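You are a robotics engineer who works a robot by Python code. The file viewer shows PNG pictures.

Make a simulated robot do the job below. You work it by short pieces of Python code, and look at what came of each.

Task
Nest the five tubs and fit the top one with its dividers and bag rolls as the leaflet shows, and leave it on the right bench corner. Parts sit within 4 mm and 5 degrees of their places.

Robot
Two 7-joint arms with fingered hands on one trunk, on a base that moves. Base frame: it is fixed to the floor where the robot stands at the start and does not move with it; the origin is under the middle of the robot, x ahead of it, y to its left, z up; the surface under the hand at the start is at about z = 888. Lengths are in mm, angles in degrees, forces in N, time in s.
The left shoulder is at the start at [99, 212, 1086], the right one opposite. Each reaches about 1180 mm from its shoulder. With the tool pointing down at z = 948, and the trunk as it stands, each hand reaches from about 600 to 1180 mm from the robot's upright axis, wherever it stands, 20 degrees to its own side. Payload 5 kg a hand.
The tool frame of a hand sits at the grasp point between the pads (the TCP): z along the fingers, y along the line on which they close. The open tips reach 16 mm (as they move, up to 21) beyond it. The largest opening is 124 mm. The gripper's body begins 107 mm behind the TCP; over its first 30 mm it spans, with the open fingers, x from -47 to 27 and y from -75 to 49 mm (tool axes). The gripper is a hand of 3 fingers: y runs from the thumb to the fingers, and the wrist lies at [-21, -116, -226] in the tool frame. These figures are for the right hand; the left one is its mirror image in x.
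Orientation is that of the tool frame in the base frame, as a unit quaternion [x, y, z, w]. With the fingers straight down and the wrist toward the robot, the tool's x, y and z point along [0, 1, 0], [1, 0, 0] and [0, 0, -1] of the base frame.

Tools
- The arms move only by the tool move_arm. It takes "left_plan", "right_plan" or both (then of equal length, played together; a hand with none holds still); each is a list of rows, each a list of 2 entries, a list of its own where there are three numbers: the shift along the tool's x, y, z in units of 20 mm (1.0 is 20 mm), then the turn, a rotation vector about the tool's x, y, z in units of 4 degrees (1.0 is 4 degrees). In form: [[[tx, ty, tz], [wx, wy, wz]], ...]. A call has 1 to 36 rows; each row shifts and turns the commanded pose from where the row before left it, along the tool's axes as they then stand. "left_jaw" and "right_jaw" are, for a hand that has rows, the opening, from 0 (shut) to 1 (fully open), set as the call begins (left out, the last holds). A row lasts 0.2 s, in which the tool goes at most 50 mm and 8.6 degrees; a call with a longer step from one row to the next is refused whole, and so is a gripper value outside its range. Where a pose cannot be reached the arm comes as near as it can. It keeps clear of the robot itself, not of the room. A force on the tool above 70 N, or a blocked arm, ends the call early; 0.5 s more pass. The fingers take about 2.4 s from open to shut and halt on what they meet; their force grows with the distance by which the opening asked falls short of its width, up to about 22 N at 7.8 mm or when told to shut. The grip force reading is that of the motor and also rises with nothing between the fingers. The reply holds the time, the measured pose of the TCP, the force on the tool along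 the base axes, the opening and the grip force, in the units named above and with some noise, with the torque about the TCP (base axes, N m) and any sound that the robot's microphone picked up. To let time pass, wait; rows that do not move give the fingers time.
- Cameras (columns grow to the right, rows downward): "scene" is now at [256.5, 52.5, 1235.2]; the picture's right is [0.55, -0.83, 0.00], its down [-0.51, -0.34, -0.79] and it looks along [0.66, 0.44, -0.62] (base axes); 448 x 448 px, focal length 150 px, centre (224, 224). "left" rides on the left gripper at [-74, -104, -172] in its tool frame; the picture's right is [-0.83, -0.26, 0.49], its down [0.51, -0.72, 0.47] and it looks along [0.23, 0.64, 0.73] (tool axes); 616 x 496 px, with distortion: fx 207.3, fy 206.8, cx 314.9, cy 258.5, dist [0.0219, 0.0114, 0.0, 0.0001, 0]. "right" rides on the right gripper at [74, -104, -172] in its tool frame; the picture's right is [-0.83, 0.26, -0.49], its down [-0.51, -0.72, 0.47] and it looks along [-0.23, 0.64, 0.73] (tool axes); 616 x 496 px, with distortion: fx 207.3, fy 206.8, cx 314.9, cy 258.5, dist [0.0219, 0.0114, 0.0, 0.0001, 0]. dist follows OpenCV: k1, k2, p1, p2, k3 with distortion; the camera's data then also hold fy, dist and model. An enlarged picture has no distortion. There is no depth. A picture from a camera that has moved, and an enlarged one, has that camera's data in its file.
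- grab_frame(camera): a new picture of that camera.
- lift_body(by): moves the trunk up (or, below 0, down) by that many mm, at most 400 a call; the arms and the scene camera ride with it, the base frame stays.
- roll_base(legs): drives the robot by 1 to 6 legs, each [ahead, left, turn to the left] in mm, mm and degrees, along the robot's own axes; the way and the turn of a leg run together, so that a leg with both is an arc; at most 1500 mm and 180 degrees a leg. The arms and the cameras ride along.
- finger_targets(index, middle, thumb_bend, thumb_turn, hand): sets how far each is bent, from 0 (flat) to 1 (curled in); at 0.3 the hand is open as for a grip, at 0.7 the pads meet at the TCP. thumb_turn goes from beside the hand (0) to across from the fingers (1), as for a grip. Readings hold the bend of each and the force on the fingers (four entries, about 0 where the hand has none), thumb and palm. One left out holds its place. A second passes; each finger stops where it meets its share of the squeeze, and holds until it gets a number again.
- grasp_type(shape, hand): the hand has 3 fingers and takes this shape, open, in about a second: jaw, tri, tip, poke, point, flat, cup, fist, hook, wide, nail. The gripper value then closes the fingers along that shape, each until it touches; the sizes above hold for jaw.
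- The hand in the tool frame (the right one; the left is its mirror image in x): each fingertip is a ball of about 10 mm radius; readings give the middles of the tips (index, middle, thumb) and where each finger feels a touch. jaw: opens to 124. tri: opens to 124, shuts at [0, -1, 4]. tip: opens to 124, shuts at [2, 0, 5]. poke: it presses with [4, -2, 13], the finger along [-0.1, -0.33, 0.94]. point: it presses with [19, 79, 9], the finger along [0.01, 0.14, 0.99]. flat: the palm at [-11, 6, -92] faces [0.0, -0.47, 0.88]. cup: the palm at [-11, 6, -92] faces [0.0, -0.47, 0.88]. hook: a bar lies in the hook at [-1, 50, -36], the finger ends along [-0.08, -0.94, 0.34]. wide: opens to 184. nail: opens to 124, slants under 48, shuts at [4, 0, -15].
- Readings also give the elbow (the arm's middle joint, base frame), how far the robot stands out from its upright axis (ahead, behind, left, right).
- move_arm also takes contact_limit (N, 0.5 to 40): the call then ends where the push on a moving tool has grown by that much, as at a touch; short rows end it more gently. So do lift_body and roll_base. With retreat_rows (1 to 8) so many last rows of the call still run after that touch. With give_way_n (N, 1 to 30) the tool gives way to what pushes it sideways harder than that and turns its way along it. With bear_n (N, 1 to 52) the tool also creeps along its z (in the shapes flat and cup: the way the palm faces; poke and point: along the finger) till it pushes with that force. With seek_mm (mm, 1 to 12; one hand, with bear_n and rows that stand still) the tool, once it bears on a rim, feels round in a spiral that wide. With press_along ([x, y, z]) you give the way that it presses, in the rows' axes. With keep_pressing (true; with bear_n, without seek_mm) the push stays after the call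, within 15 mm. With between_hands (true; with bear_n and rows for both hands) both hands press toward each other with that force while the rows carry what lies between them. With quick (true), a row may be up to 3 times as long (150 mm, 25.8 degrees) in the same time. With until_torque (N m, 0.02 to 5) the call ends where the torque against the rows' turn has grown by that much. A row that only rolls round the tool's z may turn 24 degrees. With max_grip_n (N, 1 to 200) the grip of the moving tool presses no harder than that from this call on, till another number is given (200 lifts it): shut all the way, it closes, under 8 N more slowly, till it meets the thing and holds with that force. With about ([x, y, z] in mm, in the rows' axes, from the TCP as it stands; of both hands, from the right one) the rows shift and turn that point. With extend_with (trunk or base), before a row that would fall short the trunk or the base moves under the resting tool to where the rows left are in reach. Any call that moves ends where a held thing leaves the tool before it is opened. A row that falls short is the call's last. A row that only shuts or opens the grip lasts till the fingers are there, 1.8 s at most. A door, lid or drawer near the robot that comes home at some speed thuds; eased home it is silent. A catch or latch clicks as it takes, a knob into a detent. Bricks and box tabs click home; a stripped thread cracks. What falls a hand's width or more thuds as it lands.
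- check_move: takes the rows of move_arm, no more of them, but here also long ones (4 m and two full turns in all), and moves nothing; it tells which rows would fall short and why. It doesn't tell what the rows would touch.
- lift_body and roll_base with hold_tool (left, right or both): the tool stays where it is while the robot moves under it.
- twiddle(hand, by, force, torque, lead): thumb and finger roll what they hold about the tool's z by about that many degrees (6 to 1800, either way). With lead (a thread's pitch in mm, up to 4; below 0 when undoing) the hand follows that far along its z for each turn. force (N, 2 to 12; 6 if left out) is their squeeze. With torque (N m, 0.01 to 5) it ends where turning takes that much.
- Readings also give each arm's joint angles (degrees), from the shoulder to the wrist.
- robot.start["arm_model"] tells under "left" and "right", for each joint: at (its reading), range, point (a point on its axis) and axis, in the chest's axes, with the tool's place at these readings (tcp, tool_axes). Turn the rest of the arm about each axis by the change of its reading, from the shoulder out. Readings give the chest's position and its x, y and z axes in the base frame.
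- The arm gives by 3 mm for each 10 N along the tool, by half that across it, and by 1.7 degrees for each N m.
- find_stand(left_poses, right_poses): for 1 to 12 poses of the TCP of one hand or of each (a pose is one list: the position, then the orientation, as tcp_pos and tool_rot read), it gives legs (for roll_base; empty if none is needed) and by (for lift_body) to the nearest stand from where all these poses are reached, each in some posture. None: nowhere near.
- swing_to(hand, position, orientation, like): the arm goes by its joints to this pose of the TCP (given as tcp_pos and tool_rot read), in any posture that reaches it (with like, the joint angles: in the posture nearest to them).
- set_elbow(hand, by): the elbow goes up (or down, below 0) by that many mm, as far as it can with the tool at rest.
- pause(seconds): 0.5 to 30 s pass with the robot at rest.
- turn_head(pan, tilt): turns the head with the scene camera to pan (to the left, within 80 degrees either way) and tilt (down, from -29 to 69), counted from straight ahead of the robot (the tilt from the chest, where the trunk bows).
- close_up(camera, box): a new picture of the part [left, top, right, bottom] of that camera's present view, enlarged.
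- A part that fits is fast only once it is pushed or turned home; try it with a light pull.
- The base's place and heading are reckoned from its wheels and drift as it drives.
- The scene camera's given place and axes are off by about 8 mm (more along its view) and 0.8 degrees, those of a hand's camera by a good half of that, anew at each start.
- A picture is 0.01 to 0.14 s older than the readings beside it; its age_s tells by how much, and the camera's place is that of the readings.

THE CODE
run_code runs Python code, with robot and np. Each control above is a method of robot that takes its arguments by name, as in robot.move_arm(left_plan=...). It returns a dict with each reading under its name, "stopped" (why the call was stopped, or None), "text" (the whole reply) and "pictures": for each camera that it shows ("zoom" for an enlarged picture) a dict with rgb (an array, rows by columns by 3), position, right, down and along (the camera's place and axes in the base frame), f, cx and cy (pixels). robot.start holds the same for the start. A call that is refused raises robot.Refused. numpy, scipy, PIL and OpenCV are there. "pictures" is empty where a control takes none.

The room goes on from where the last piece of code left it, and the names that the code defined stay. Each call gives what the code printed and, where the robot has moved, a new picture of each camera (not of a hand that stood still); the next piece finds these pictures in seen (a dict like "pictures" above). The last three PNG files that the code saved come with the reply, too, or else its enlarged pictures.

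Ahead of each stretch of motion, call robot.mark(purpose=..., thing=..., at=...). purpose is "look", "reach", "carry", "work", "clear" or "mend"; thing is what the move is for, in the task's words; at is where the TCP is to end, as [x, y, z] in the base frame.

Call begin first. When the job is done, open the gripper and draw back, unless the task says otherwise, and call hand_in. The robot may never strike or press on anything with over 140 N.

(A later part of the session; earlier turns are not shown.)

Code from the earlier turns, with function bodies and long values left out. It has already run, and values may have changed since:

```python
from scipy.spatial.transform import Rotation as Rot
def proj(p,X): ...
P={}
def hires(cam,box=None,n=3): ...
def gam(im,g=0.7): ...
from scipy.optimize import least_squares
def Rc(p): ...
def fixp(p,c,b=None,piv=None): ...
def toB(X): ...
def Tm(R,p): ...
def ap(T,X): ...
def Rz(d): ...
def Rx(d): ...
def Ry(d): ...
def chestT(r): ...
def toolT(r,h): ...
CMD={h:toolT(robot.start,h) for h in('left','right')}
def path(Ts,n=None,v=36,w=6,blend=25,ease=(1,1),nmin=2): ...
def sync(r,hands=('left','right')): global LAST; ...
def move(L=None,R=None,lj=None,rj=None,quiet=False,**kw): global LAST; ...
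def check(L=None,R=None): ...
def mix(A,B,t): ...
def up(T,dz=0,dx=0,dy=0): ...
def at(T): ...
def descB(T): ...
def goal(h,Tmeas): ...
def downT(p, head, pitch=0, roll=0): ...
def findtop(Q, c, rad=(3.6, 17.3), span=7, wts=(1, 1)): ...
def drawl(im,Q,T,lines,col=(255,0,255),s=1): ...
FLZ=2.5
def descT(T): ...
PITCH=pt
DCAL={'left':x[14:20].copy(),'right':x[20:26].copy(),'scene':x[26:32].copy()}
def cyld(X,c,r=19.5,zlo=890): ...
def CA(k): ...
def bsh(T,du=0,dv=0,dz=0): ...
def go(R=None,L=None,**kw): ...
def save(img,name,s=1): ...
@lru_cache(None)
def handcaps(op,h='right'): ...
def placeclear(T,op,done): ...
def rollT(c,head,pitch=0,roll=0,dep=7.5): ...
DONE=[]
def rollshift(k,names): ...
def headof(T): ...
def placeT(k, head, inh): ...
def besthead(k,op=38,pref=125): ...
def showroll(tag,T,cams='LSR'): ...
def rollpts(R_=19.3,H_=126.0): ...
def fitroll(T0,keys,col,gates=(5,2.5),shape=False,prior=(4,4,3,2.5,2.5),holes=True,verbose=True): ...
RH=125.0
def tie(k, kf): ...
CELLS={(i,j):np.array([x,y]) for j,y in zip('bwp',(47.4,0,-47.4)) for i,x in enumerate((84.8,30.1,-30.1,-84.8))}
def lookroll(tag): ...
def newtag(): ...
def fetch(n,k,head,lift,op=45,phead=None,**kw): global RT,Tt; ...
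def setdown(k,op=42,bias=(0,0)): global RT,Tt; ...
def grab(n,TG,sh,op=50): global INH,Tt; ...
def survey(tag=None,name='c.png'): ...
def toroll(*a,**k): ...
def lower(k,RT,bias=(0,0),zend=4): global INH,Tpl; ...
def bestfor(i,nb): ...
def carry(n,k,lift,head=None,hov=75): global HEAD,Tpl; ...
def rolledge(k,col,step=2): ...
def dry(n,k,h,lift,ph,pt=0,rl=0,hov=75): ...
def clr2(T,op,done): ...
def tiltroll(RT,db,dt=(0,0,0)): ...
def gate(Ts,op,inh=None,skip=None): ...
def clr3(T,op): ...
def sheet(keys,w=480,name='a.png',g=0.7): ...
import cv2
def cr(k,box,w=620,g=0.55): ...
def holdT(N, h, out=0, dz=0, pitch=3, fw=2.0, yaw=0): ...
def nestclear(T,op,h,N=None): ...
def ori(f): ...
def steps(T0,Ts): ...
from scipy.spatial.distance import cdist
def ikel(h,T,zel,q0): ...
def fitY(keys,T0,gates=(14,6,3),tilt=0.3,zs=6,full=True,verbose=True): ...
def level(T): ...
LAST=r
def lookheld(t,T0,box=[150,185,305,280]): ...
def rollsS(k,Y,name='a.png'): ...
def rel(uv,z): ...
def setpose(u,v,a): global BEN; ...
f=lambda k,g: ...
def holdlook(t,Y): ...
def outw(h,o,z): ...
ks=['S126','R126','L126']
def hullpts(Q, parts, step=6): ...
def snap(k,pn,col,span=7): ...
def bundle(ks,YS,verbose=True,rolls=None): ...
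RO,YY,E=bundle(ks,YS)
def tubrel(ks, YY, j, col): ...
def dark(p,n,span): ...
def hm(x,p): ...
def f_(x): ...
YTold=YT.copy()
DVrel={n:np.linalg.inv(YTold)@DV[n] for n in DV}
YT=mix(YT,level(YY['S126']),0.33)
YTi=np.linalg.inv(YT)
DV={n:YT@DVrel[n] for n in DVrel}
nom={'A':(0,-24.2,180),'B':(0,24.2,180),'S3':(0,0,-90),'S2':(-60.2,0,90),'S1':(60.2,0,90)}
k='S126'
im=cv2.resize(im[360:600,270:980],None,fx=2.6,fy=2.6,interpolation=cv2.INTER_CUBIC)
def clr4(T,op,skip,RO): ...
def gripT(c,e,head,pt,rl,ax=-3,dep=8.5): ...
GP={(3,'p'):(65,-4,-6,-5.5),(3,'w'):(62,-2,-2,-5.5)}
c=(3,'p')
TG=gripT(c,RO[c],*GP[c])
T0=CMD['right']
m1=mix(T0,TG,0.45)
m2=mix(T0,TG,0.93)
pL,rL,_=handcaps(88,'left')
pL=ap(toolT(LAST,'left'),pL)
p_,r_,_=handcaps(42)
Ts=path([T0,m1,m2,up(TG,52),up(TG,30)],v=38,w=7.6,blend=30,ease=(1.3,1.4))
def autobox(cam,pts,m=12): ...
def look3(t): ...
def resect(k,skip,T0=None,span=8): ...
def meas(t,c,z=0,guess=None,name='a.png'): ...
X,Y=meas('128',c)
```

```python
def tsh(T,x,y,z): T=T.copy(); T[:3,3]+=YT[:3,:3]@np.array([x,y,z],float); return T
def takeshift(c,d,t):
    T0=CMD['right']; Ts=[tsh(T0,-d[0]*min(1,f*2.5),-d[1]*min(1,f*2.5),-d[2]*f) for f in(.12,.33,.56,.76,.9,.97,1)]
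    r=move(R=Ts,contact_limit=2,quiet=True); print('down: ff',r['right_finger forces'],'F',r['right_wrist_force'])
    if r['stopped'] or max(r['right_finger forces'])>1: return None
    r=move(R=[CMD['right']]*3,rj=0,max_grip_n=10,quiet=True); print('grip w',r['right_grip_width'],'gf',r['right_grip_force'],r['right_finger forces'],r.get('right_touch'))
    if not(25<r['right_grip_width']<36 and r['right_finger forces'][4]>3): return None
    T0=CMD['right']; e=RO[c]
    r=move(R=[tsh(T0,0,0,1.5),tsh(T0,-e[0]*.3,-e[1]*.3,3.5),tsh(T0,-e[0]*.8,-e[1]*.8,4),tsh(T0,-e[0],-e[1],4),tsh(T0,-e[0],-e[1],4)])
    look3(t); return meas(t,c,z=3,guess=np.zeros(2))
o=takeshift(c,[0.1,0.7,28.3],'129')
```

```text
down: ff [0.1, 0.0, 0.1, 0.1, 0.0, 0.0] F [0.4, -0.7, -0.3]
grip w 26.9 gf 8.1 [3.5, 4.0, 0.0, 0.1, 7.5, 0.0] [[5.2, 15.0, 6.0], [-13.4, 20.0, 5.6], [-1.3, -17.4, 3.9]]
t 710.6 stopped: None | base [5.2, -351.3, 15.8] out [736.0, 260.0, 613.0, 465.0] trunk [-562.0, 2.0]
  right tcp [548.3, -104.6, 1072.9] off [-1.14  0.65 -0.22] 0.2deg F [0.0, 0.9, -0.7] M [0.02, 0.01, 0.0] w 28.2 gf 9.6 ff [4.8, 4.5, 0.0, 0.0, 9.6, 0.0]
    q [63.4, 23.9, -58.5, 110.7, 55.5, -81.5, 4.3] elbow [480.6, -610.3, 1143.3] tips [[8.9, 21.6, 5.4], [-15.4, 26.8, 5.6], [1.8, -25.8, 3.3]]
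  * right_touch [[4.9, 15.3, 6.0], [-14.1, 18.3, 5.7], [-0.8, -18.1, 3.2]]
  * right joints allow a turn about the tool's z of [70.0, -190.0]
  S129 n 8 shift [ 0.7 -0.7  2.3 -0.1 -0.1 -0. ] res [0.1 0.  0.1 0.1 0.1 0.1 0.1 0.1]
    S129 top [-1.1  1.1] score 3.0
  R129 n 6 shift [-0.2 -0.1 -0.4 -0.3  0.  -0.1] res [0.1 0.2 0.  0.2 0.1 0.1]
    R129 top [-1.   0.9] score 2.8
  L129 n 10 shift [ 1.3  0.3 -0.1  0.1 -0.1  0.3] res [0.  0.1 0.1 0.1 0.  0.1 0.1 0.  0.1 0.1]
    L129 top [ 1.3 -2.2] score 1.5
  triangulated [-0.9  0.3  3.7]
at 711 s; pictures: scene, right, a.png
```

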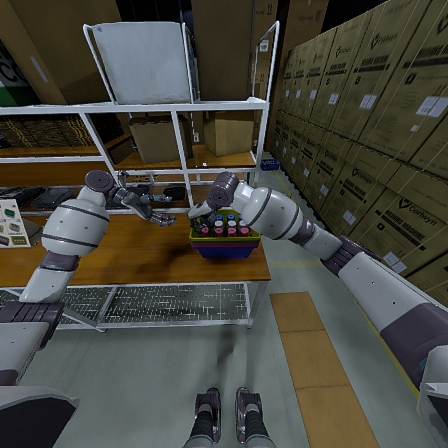

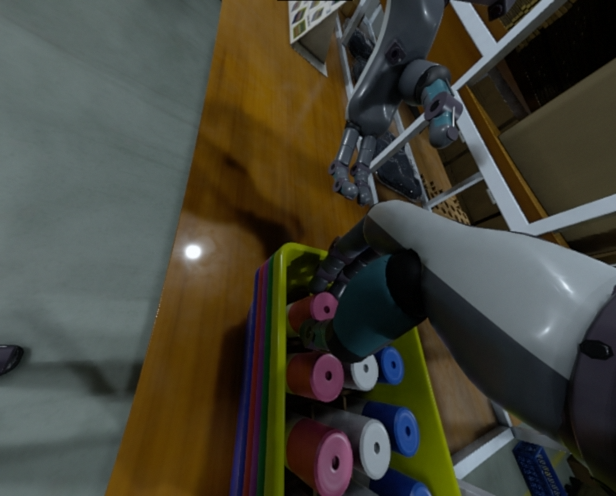

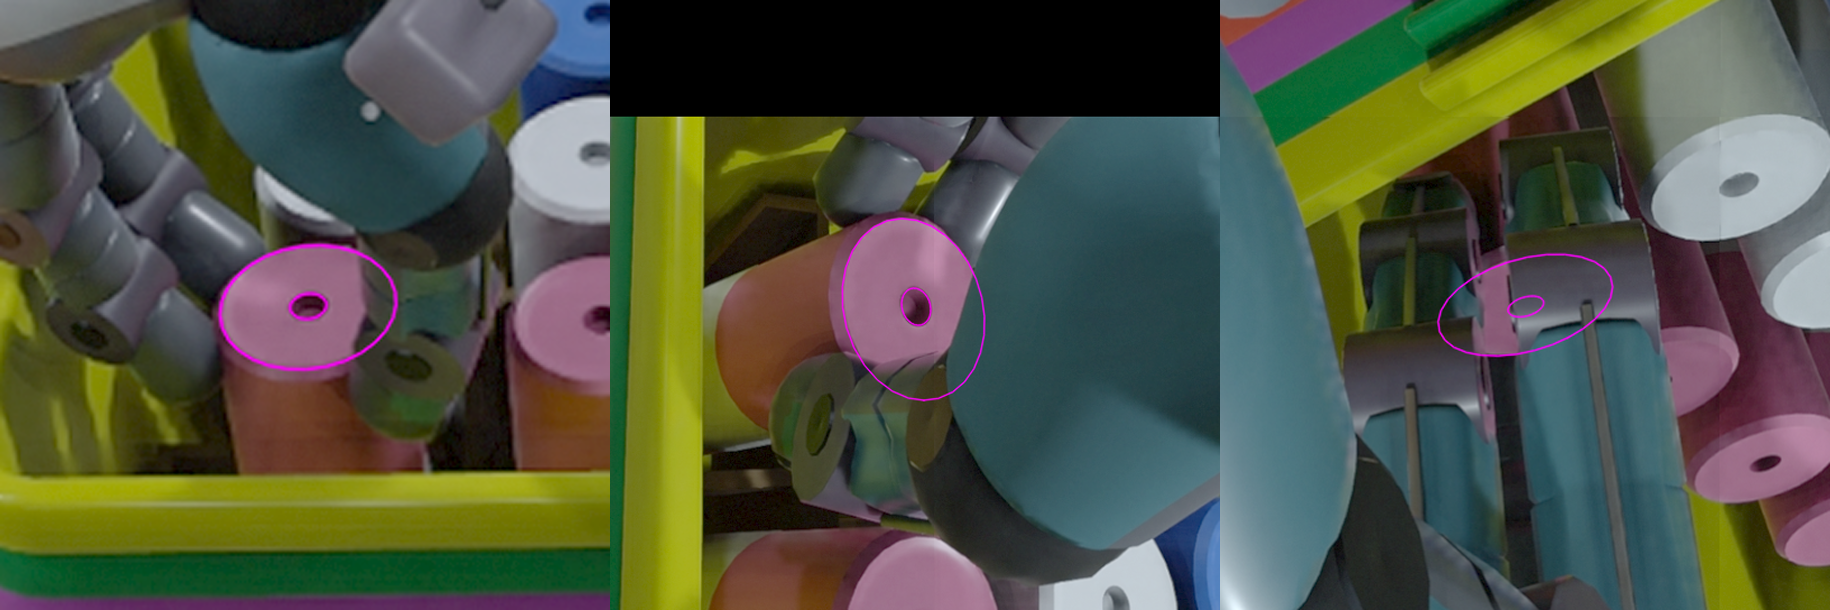

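```python
def putdown(c,dx,h,t,op=39.5):
    T0=CMD['right']; r=move(R=[tsh(T0,*dx,-h*.45),tsh(T0,*dx,-h*.9),tsh(T0,*dx,-h-1.0)],contact_limit=2.5,quiet=True)
    r=move(R=[CMD['right']],rj=op/184,quiet=True); print('released: w',r['right_grip_width'],'ff',r['right_finger forces'])
    look3(t); return meas(t,c,z=0,guess=np.zeros(2))
X,Y=putdown(c,(0.2,-0.2),3.8,'130')
```

```text
released: w 40.5 ff [0.0, 0.1, 0.0, 0.0, 0.1, 0.0]
  S130 n 8 shift [ 0.6 -0.6  2.2 -0.1 -0.1 -0. ] res [0.  0.  0.1 0.1 0.1 0.1 0.1 0.1]
    S130 top [ 1.9 -1.4] score 2.9
  R130 n 6 shift [ 0.2 -0.2 -0.3 -0.3 -0.  -0.1] res [0.2 0.1 0.1 0.1 0.1 0.1]
    R130 top [ 2.  -1.2] score 3.0
  L130 n 10 shift [ 1.3  0.3 -0.1  0.1 -0.1  0.3] res [0.  0.  0.1 0.1 0.1 0.  0.1 0.  0.  0.1]
    L130 top [7.1 3. ] score 1.7
  triangulated [ 1.7 -0.4 -1. ]
at 713 s; pictures: scene, right, a.png
```

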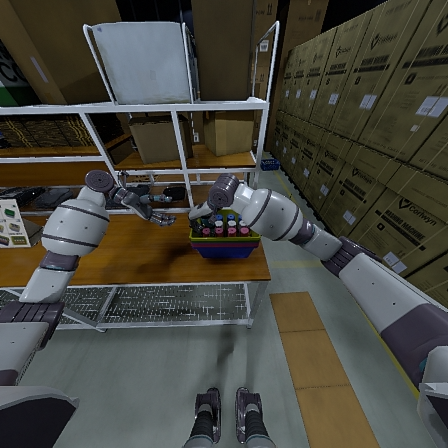

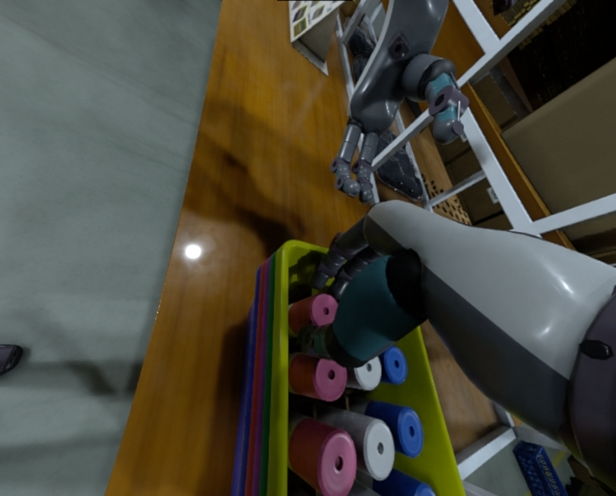

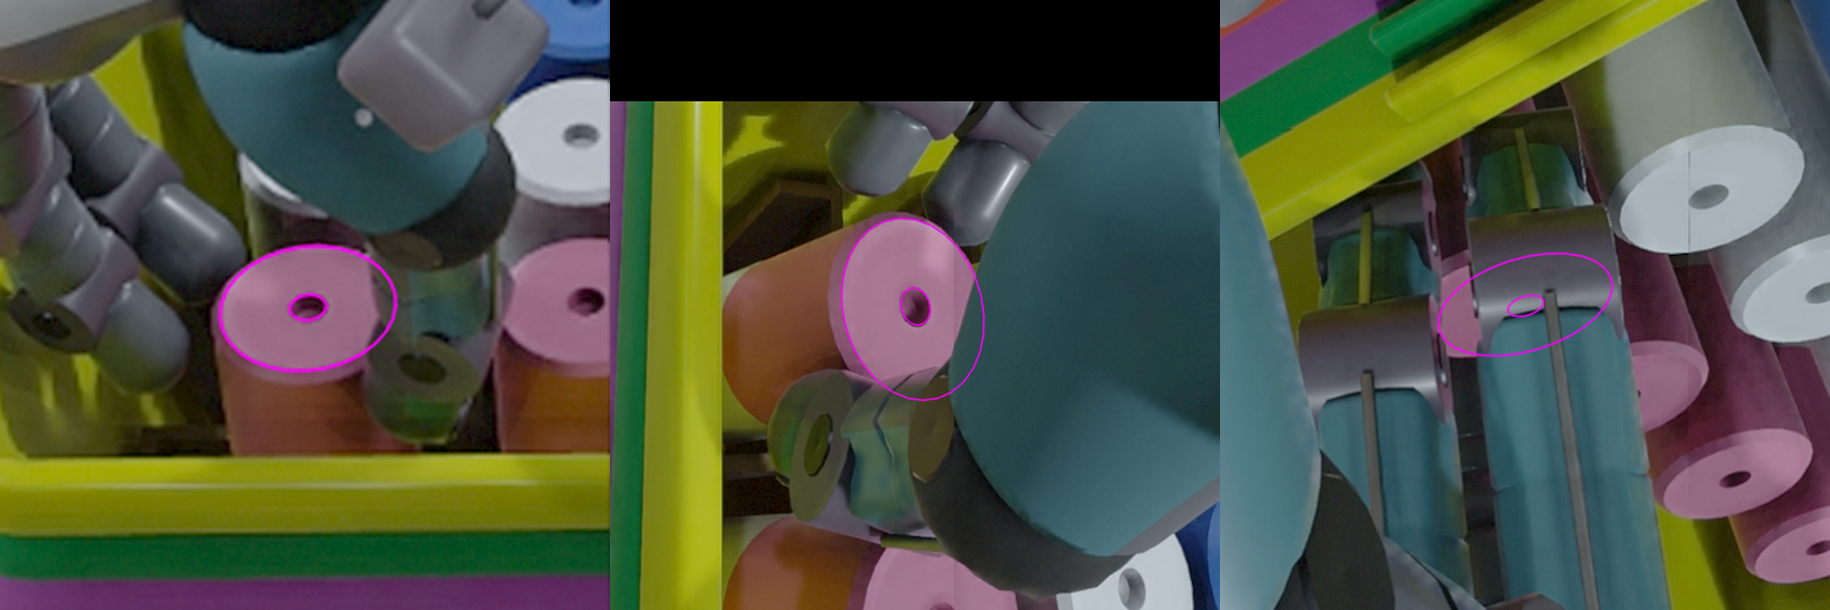

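```python
RO[c]=np.array([1.95,-1.25]); c=(3,'w'); GP[c]=(62,-1,-2,-5.5)
TG=gripT(c,RO[c],*GP[c]); print(clr4(TG,40,c,RO),clr4(gripT(c,(-1.3,.6),*GP[c]),39,c,RO))
Gc=goal('right',TG); T0=CMD['right']; T1=tsh(T0,1.2,-0.6,0)
Ts=[tsh(T0,1.0,-0.5,1.5)]+path([up(T1,1.5),up(T1,33),up(mix(T1,Gc,.85),33),up(Gc,29)],v=14,w=3,blend=10,ease=(.9,1))
print([round(placeclear(T,40,[k for k in DONE if k not in((3,'p'),(3,'w'))])) for T in Ts],[round(placeclear(T,40,DONE)) for T in Ts])
robot.mark(purpose='mend',thing='white bag roll',at=at(TG))
r=go(R=Ts,quiet=True)
look3('131'); X,Y=meas('131',c)
d=ap(np.linalg.inv(Y['R131']),toolT(LAST,'right')[:3,3])-ap(YTi,TG[:3,3]); print('tool vs wanted (tub axes)',np.round(d,1))
```

```text
(6.6, 4.5, 4.9) (3.2, 6.5, 6.4)
[3, 4, 7, 13, 16, 15, 15, 15, 15, 13] [1, 0, 1, 9, 14, 14, 14, 13, 12, 12]
  S131 n 11 shift [ 0.7 -0.5  2.1  0.  -0.2 -0.1] res [0.1 0.2 0.  0.1 0.1 0.1 0.2 0.1 0.1 0.1 0.1]
    S131 top [ 2.8 -1.1] score 2.6
  R131 n 6 shift [-0.7  0.2 -1.3 -0.1 -0.2 -0.1] res [0.1 0.1 0.1 0.3 0.2 0.1]
    R131 top [ 2.9 -1.1] score 2.7
  L131 n 6 shift [ 0.3  0.5  0.5  0.1 -0.1  0.2] res [0.1 0.1 0.2 0.1 0.1 0. ]
    L131 top [6.3 4.2] score 1.6
  triangulated [ 2.8 -1.1 -0. ]
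tool vs wanted (tub axes) [ 1.   0.3 29.4]
at 715 s; pictures: scene, right, a.png
```

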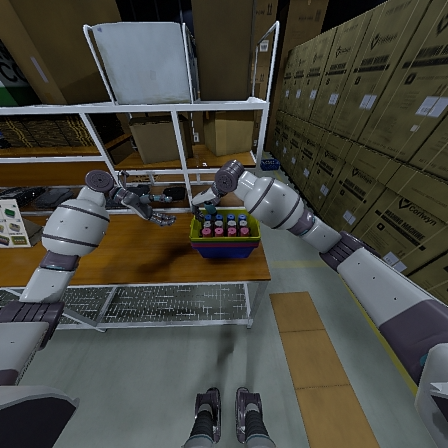

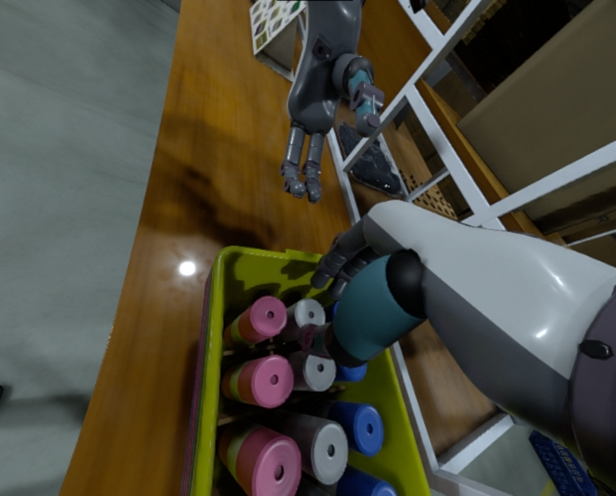

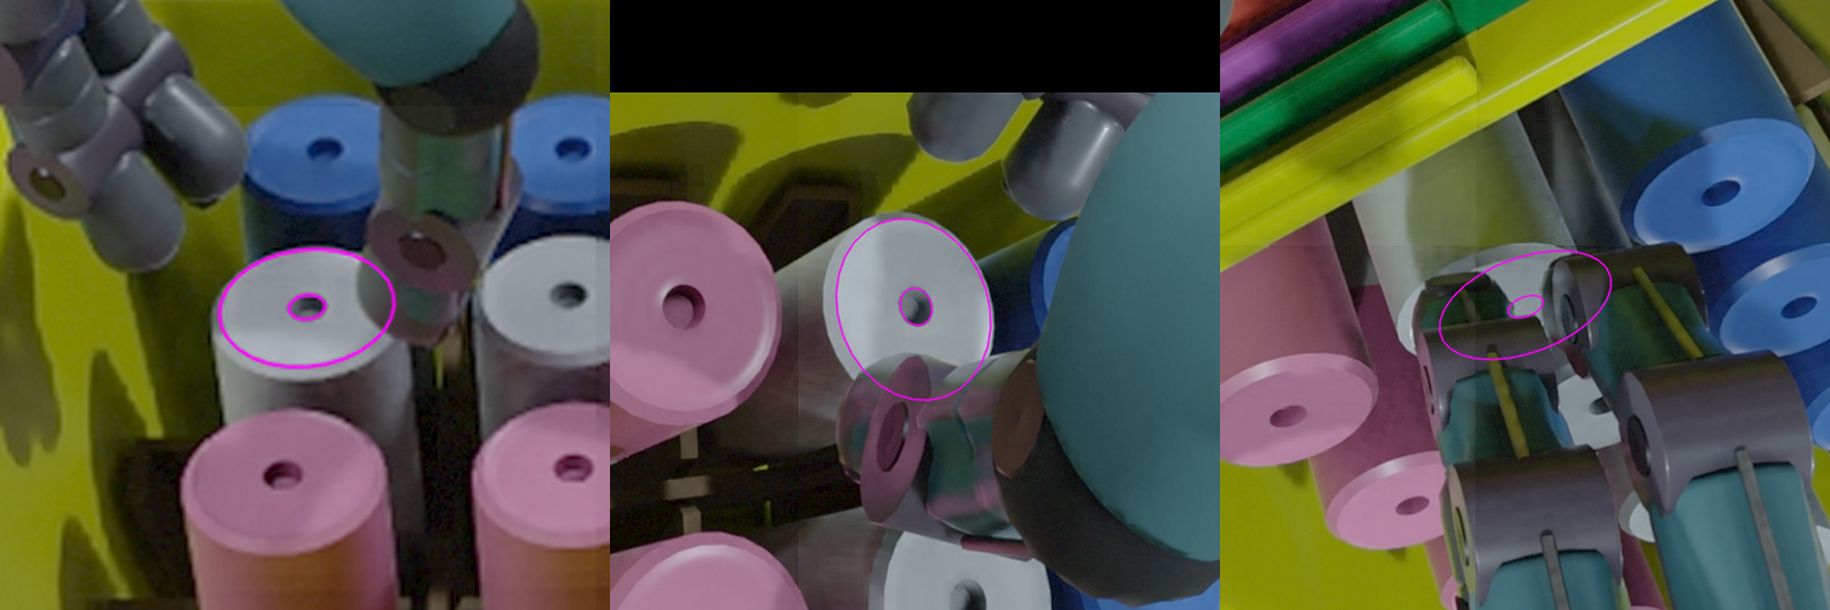

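```python
o=takeshift(c,d,'132')
```

```text
down: ff [0.0, 0.0, 0.0, 0.1, 0.0, 0.0] F [-0.3, 0.4, 0.3]
grip w 29.5 gf 7.9 [2.1, 2.7, 0.0, 0.0, 4.8, 0.0] [[3.3, 15.6, 4.8], [-13.1, 16.8, 4.3], [-2.0, -18.3, 4.7]]
t 719.9 stopped: None | base [5.2, -351.3, 15.8] out [736.0, 260.0, 613.0, 459.0] trunk [-562.0, 2.0]
  right tcp [596.4, -90.5, 1070.8] off [-0.01  1.44 -0.61] 0.4deg F [-0.8, -1.0, -0.8] M [-0.01, 0.02, 0.0] w 28.8 gf 9.6 ff [4.6, 5.2, 0.1, 0.0, 9.8, 0.0]
    q [63.3, 23.1, -56.2, 103.4, 57.8, -77.3, 2.4] elbow [482.6, -603.2, 1142.2] tips [[9.1, 21.2, 3.5], [-15.6, 24.2, 5.2], [-0.2, -26.9, 4.3]]
  * right_touch [[5.1, 13.9, 4.8], [-14.6, 16.4, 4.7], [-1.8, -18.6, 3.9]]
  * right joints allow a turn about the tool's z of [80.0, -180.0]
  S132 n 10 shift [ 0.7 -0.4  2.  -0.  -0.2 -0. ] res [0.1 0.2 0.1 0.1 0.1 0.1 0.1 0.2 0.1 0.1]
    S132 top [-0.4  1.8] score 3.0
  R132 n 6 shift [-0.6  0.3 -1.5 -0.3 -0.1  0. ] res [0.2 0.1 0.  0.1 0.1 0. ]
    R132 top [-0.3  1.1] score 2.6
  L132 n 6 shift [ 0.4  0.5  0.3  0.1 -0.1  0.2] res [0.1 0.  0.2 0.1 0.3 0.2]
    L132 top [2.4 0.4] score 1.6
  triangulated [ 0.  -0.1  4.6]
at 720 s; pictures: scene, right, a.png
```

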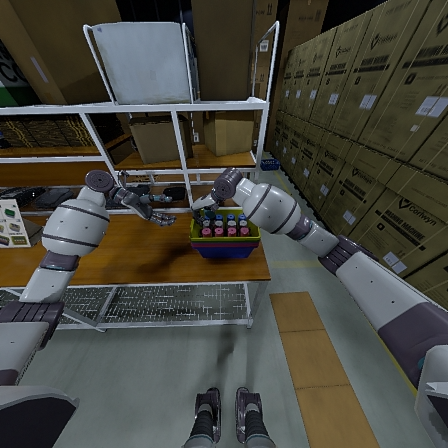

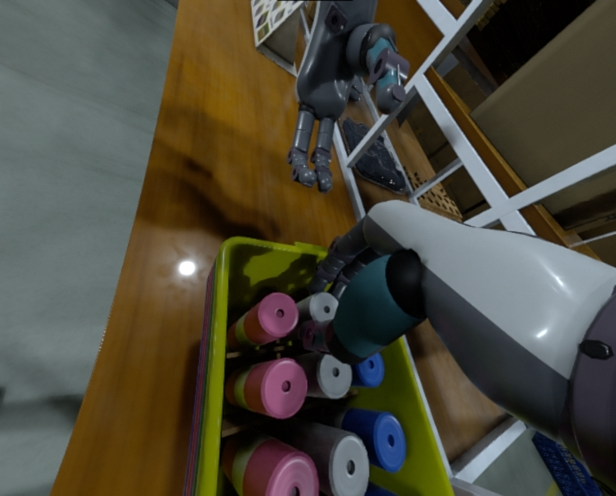

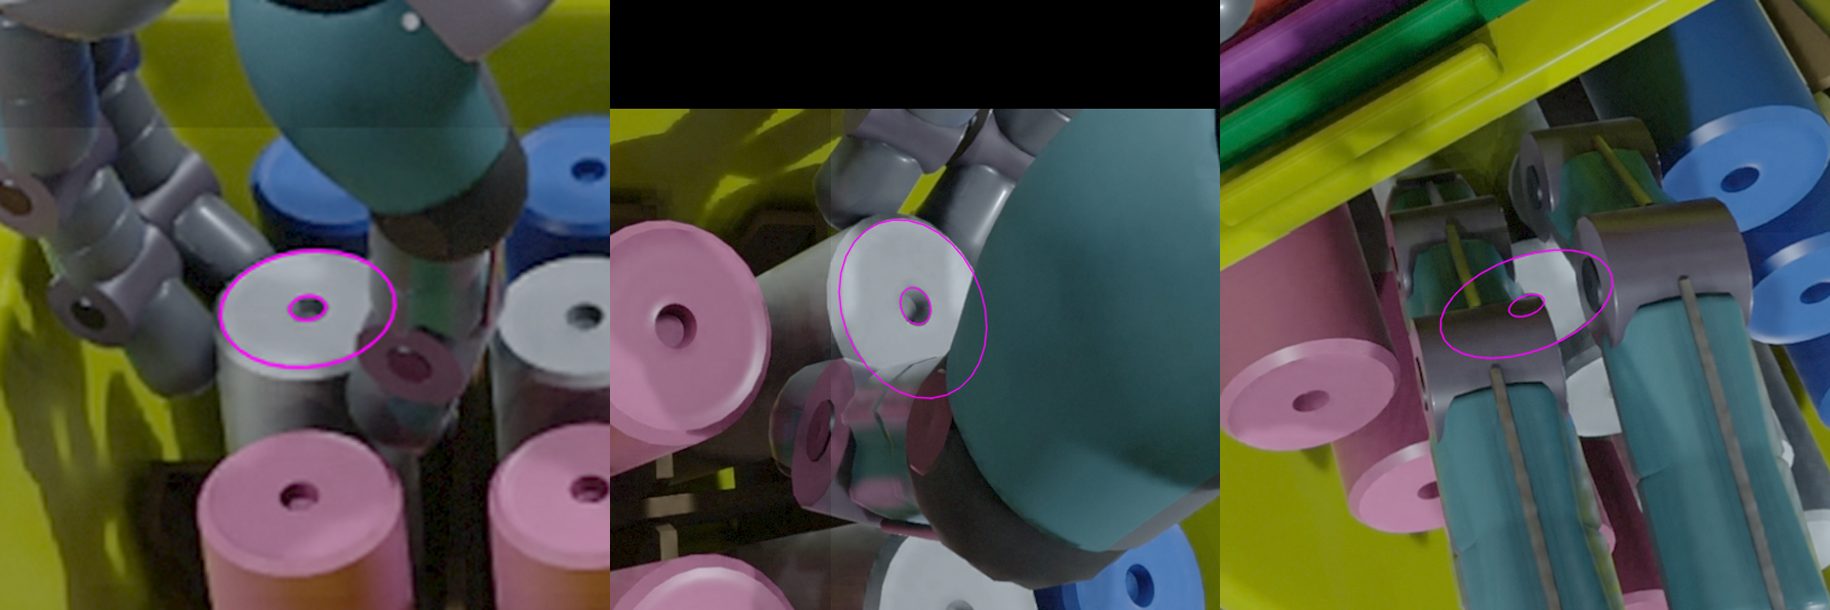

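```python
def sideedge(k,Y,c,top,side,zs):
    Q=CA(k); o=ap(np.linalg.inv(Y),Q['position']); C0=np.r_[np.array(CELLS[c])+top[:2],RH+FLZ-.26+top[2]]; v=o[:2]-C0[:2]; D=np.linalg.norm(v); v/=D; n=side*np.array([-v[1],v[0]]); a=19.7/D; t=n*np.sqrt(1-a*a)+v*a
    g=cv2.GaussianBlur(P[k]['rgb'].astype(np.float32),(0,0),0.8); s=np.arange(-4,4.01,.1); out=[]
    for z in zs:
        I=0
        for dz in(-1.5,-.5,.5,1.5):
            uv=proj(Q,ap(Y,np.array([[*(C0[:2]+t*(19.7+e)),C0[2]-z+dz] for e in s]))).astype(np.float32); I=I+cv2.remap(g,uv[None,:,0].copy(),uv[None,:,1].copy(),cv2.INTER_LINEAR)[0]
        d=np.linalg.norm(np.gradient(I,axis=0),axis=1); out.append(round(float(s[d.argmax()]),1))
    print(k,'outward dir',np.round(t,2),out)
zs=range(16,70,5)
sideedge('S131',Y['S131'],c,np.array([2.85,-1.1,0]),-1,zs); sideedge('S132',o[1]['S132'],c,o[0],-1,zs)
sideedge('R131',Y['R131'],c,np.array([2.85,-1.1,0]),-1,zs); sideedge('R132',o[1]['R132'],c,o[0],-1,zs)
```

```text
S131 outward dir [-0.98 -0.2 ] [-0.2, -0.2, -0.2, 2.9, 3.7, 1.4, 4.0, 4.0, 3.8, 2.3, 2.8]
S132 outward dir [-0.98 -0.2 ] [0.2, 0.1, 0.4, 0.4, 0.6, 3.6, 3.1, 2.1, 4.0, 4.0, 3.9]
R131 outward dir [-0.88 -0.47] [-0.1, 0.0, 0.0, 0.1, 0.1, 0.1, -4.0, 2.1, 3.5, -1.7, 0.8]
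R132 outward dir [-0.89 -0.45] [0.1, 0.2, 0.3, 0.4, 0.6, 0.7, 0.8, -1.6, 0.8, -1.6, -2.0]
at 720 s; pictures: none, as the robot has not moved
```

```python
X,Y=putdown(c,(1.3,0.4),4.3,'133')
```

```text
released: w 38.6 ff [0.0, 0.0, 0.0, 0.0, 0.0, 0.1]
  S133 n 10 shift [ 0.8 -0.7  2.2 -0.  -0.2 -0. ] res [0.  0.1 0.1 0.2 0.2 0.1 0.1 0.  0.1 0.1]
    S133 top [ 0.  -2.3] score 2.9
  R133 n 6 shift [-0.1  0.8  0.5 -0.3 -0.1  0. ] res [0.1 0.2 0.  0.  0.1 0. ]
    R133 top [-0.  -2.3] score 3.0
  L133 n 6 shift [-0.4  0.7  0.8  0.  -0.   0.1] res [0.2 0.1 0.3 0.2 0.1 0.1]
    L133 top [-3.4  3.4] score 1.7
  triangulated [ 0.  -2.3  0. ]
at 722 s; pictures: scene, right, a.png
```

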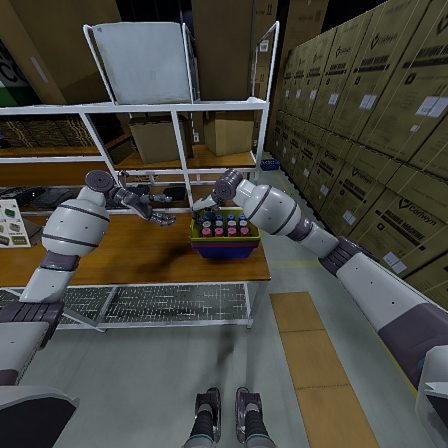

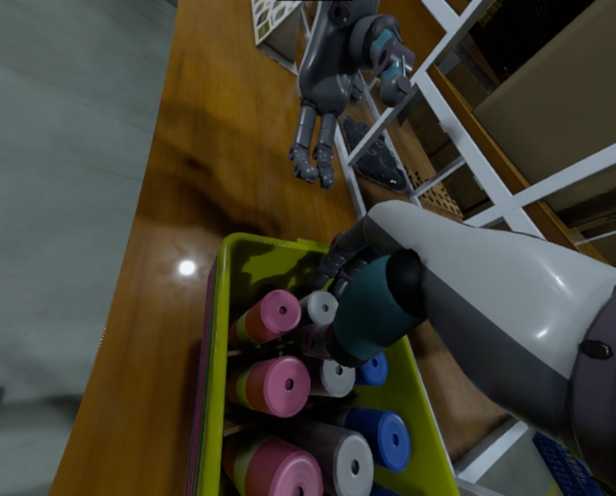

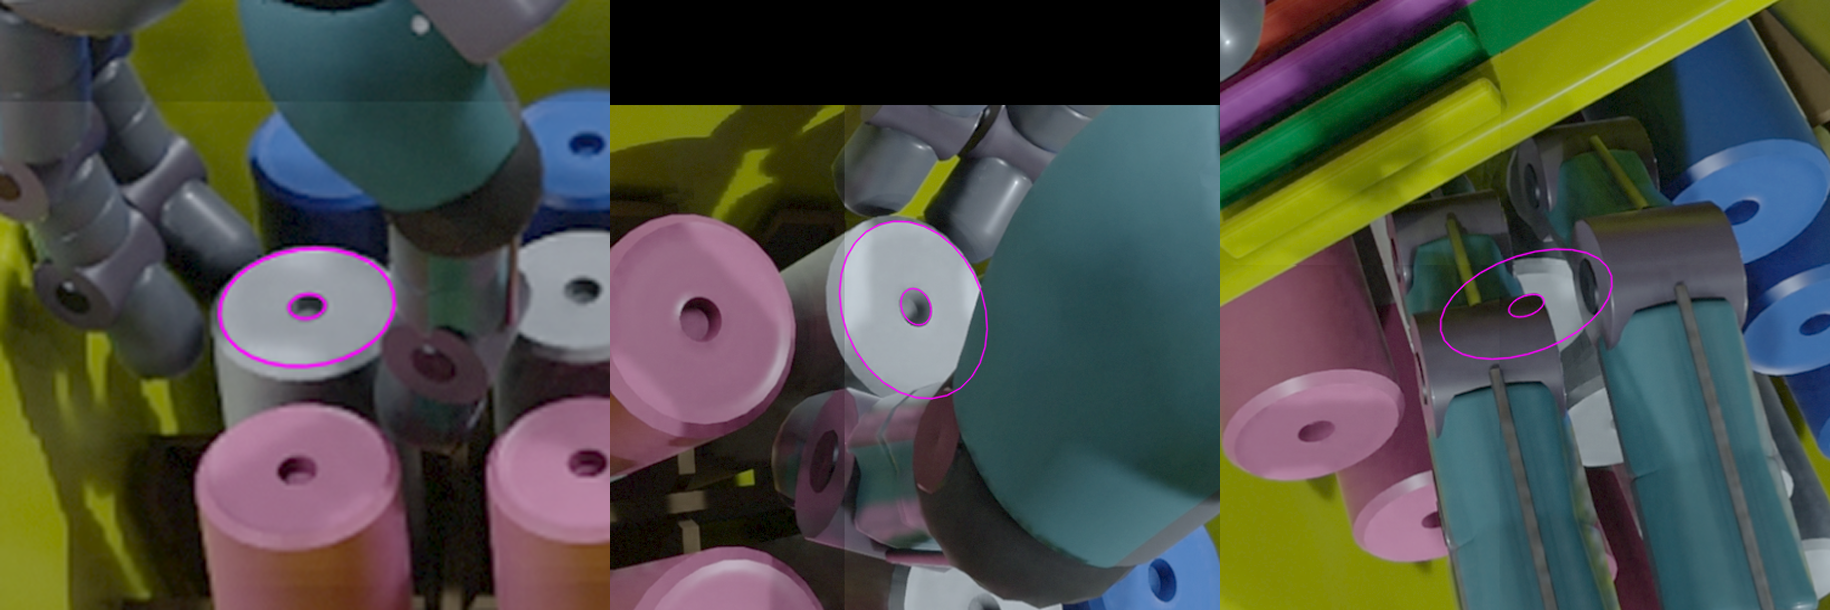

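```python
RO[c]=np.array([0,-2.3]); T0=CMD['right']
TE=downT([95,-20,1235],45,0,0)
robot.mark(purpose='clear',thing='nest of tubs',at=at(TE))
r=move(R=[tsh(T0,-.3,-.6,2),tsh(T0,-.4,-.9,10),tsh(T0,-.4,-.9,26),tsh(T0,-.4,-.9,46)],quiet=True); print(r['right_finger forces'])
T1=CMD['right']; Ts=path([T1,up(T1,70),TE],v=38,w=6,blend=50,ease=(0.8,1.5))
sync(LAST,('left',)); TL_=path([CMD['left'],bsh(CMD['left'],-40,70,35)],n=len(Ts),ease=(1.5,1.5))
print([round(placeclear(T,90,DONE)) for T in Ts])
r=go(R=Ts,L=TL_,rj=110/184,lj=110/124)
rimp=ap(YT,np.array([[x,y,z] for x in(-160,160) for y in(-103,103) for z in(-54,134)]))
for cam,k in(('scene','S134'),('right','R134'),('left','L134')): P[k]=hires(cam,autobox(cam,rimp,8),3 if cam=='scene' else 2)
ks=['S134','R134','L134']; YS={k:fitY([k],YT,gates=(8,4,2.5),tilt=1) for k in ks}
RO2,YY,E=bundle(ks,YS); print(descB(YY['S134']))
save(gam(P['S134'],0.6),'a.png'); save(gam(P['R134'],0.55),'b.png')
```

```text
[0.0, 0.1, 0.0, 0.0, 0.0, 0.0]
[27, 56, 78, 90, 94, 99, 101, 103, 105, 107, 108, 108, 108, 109, 110, 112, 114, 116, 118, 120, 122, 124, 126, 128, 130, 132, 134, 136, 139, 141, 143, 144, 145]
t 730.6 stopped: None | base [5.2, -351.2, 15.8] out [703.0, 260.0, 674.0, 579.0] trunk [-562.0, 2.0]
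  left tcp [506.9, 107.3, 1186.5] off [ 0.98 -1.21  0.5 ] 0.0deg F [0.2, -0.7, -0.3] M [0.01, 0.02, 0.03] w 110.9 gf 0.1 ff [0.0, 0.0, 0.0, 0.1, 0.0, 0.0]
    q [37.4, 51.3, -7.9, 97.9, 104.6, -100.2, 119.1] elbow [29.6, 262.1, 1130.4] tips [[-7.8, 65.0, 5.4], [15.4, 65.1, 4.4], [0.1, -66.0, 4.1]]
  right tcp [597.2, -425.3, 1233.4] off [-1.52  0.32 -1.6 ] 0.3deg F [0.6, 0.5, -0.7] M [-0.01, 0.03, 0.02] w 111.0 gf 0.1 ff [0.0, 0.1, 0.0, 0.0, 0.0, 0.0]
    q [124.3, 39.1, -114.9, 105.0, 117.2, -114.0, -165.4] elbow [486.0, -725.1, 1536.9] tips [[8.4, 64.3, 4.5], [-16.4, 64.4, 5.2], [0.3, -65.3, 4.3]]
  * left joints allow a turn about the tool's z of [230.0, -80.0]
  * right joints allow a turn about the tool's z of [350.0, 0.0]
['S134'] shift [ 0.66 -0.16  2.04 -0.38 -0.13  0.04] [(718, 0.19)]
['R134'] shift [-0.35  0.61 -2.16 -0.5   0.31  0.04] [(231, 0.22)]
['L134'] shift [ 1.78 -1.53 -0.44 -0.04 -0.14  0.21] [(501, 0.28)]
z -0.04 edge bias [-0.38  0.35 -0.02] n [(437, 12), (163, 4), (258, 12)] rms 0.24 [[2.02, -7.25, 6.22, -0.09, 0.43, 0.31], [-0.83, -16.43, -24.27, -21.01, -6.36, 8.03], [0.33, -0.05, -0.6, -0.13, -0.29, -0.13]]
b [([0.4, -1.2], 1.3), ([-2.0, 1.9], 2.7), ([-0.5, -0.3], 0.6), ([2.3, 0.6], 2.3)]
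w [([-3.2, 3.9], 5.1), ([0.5, 1.0], 1.1), ([-0.6, 1.5], 1.6), ([-0.5, -2.8], 2.8)]
p [([-1.4, 0.8], 1.6), ([-1.0, -1.0], 1.4), ([1.3, -0.4], 1.4), ([1.2, -1.5], 2.0)]
(array([182.2 , 210.37, 952.86]), array([ -0.48,   0.3 , -90.92]))
at 731 s; pictures: scene, right, left, a.png, b.png
```

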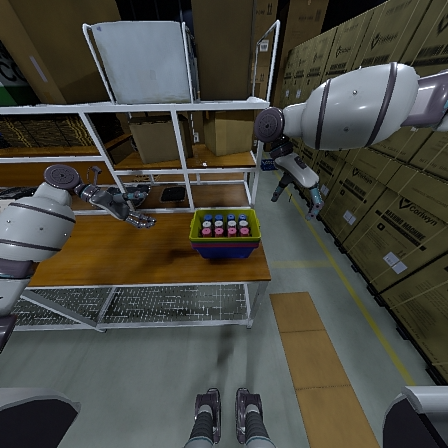

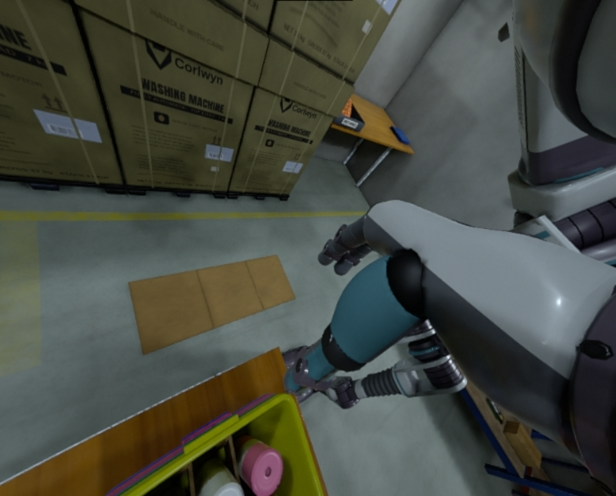

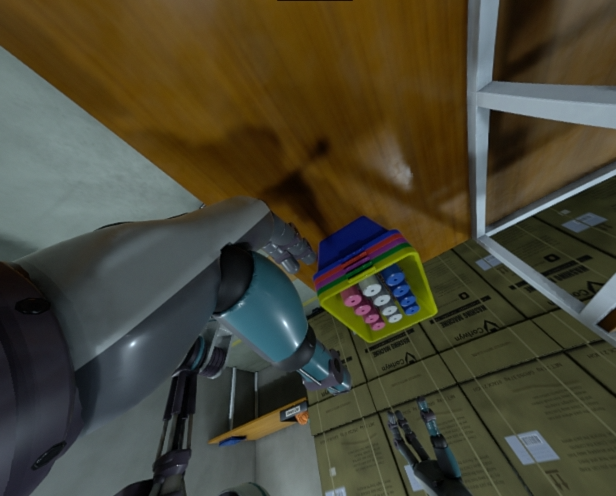

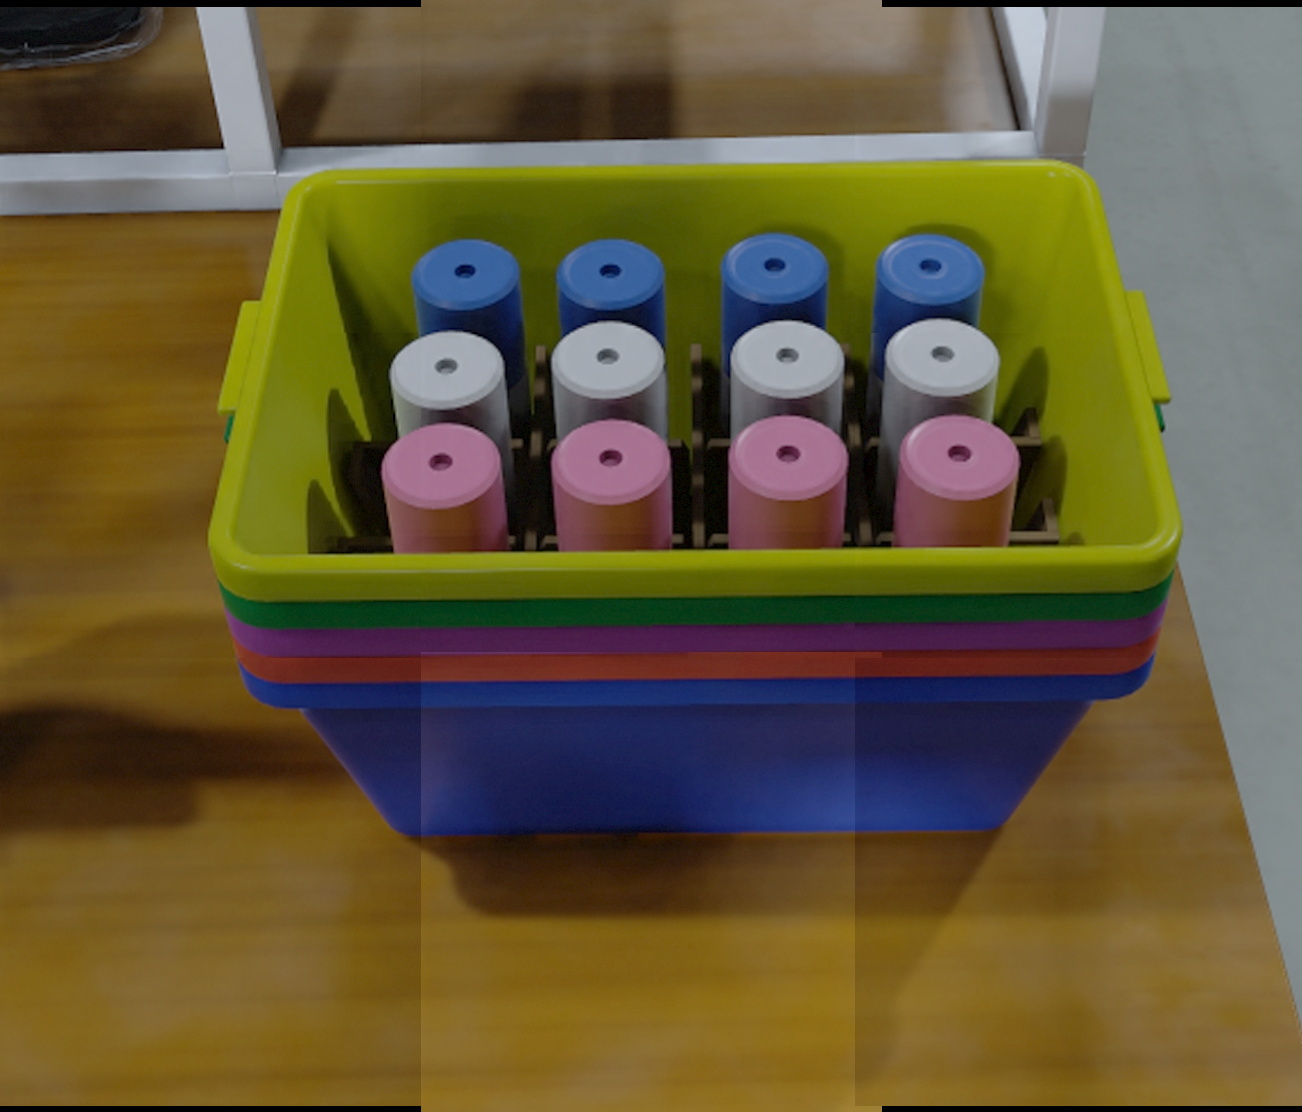

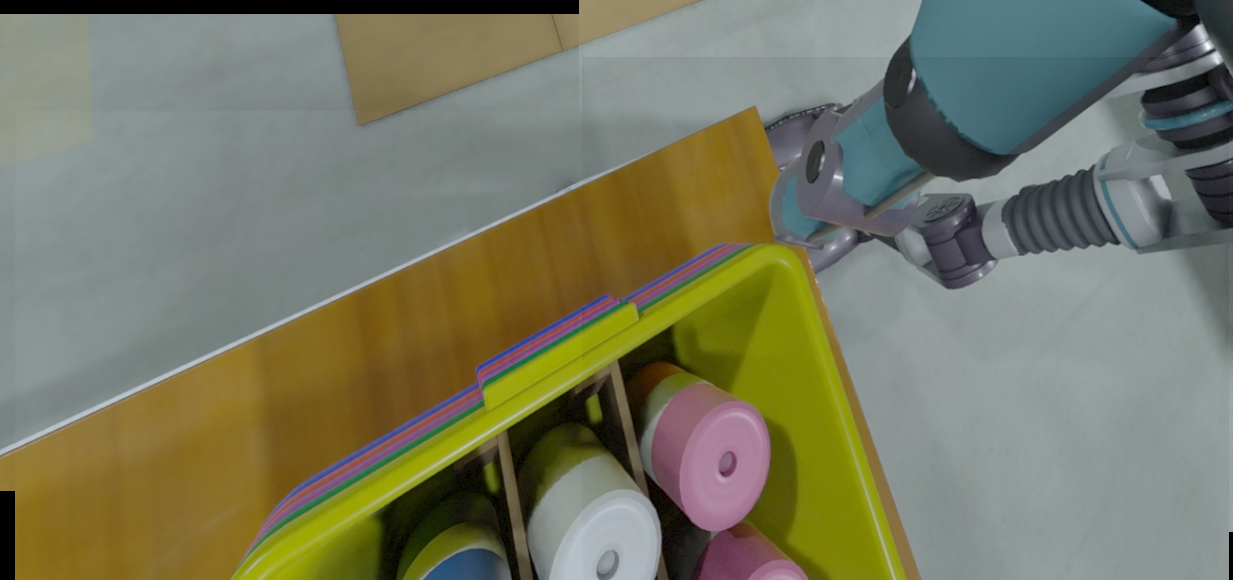

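```python
ks=['S134','L134']; RO2,YY,E=bundle(ks,YS); print(descB(YY['S134']),descB(YY['L134']))
TR_={col:tubrel(ks,YY,j,col) for j,col in((1,'green'),(2,'purple'),(3,'red'),(4,'blue'))}
print('hand clearance',nestclear(toolT(LAST,'right'),111,'right')[0],nestclear(toolT(LAST,'left'),111,'left')[0])
P['S135w']=hires('scene',None,3); save(gam(P['S135w'],0.6),'a.png')
```

```text
z -0.22 edge bias [0.07 0.23] n [(437, 12), (258, 12)] rms 0.07 [[0.15, -0.52, 0.08, 0.42, -0.02, -0.04], [0.35, -0.17, -1.17, -0.0, -0.01, -0.06]]
b [([1.5, 0.6], 1.6), ([-0.1, 2.1], 2.1), ([0.6, -0.0], 0.6), ([2.7, 0.9], 2.8)]
w [([1.4, 0.9], 1.6), ([2.6, 1.0], 2.8), ([0.8, 1.6], 1.8), ([0.1, -2.5], 2.5)]
p [([2.3, -0.2], 2.3), ([1.0, 0.6], 1.2), ([3.0, -0.5], 3.0), ([2.0, -1.5], 2.5)]
(array([190.07, 211.04, 946.67]), array([  0.04,  -0.15, -91.27])) (array([188.48, 209.76, 942.93]), array([ -0.05,  -0.15, -91.13]))
green [248, 169] [ 0.06 -0.05 -0.38  0.01  0.08  0.05 -0.23]
purple [245, 164] [-0.09  0.34 -0.17  0.14  0.1   0.17  0.05]
red [219, 158] [-0.24 -0.43  0.31 -0.08 -0.08 -0.09 -0.22]
blue [247, 193] [-0.34 -0.02 -0.73  0.03  0.19  0.09 -0.72]
hand clearance 141.4 142.3
at 731 s; pictures: a.png
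```

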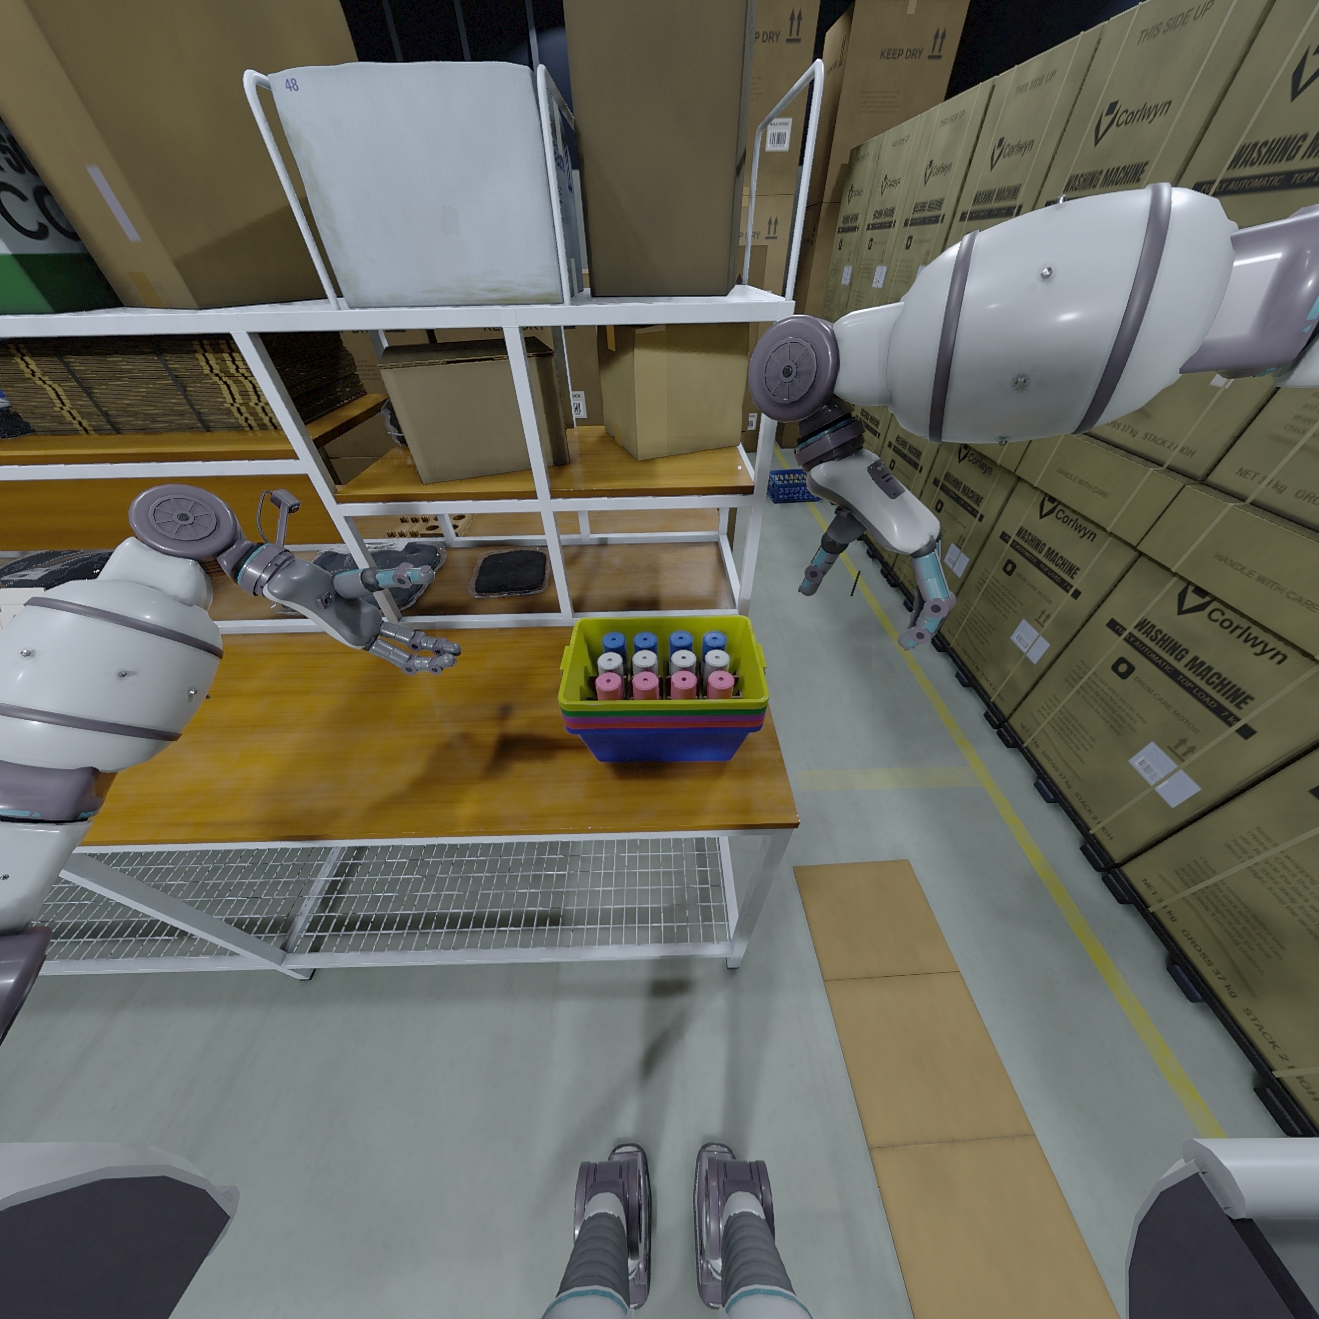

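Request:
hand_in()

```text
Handed in.
```

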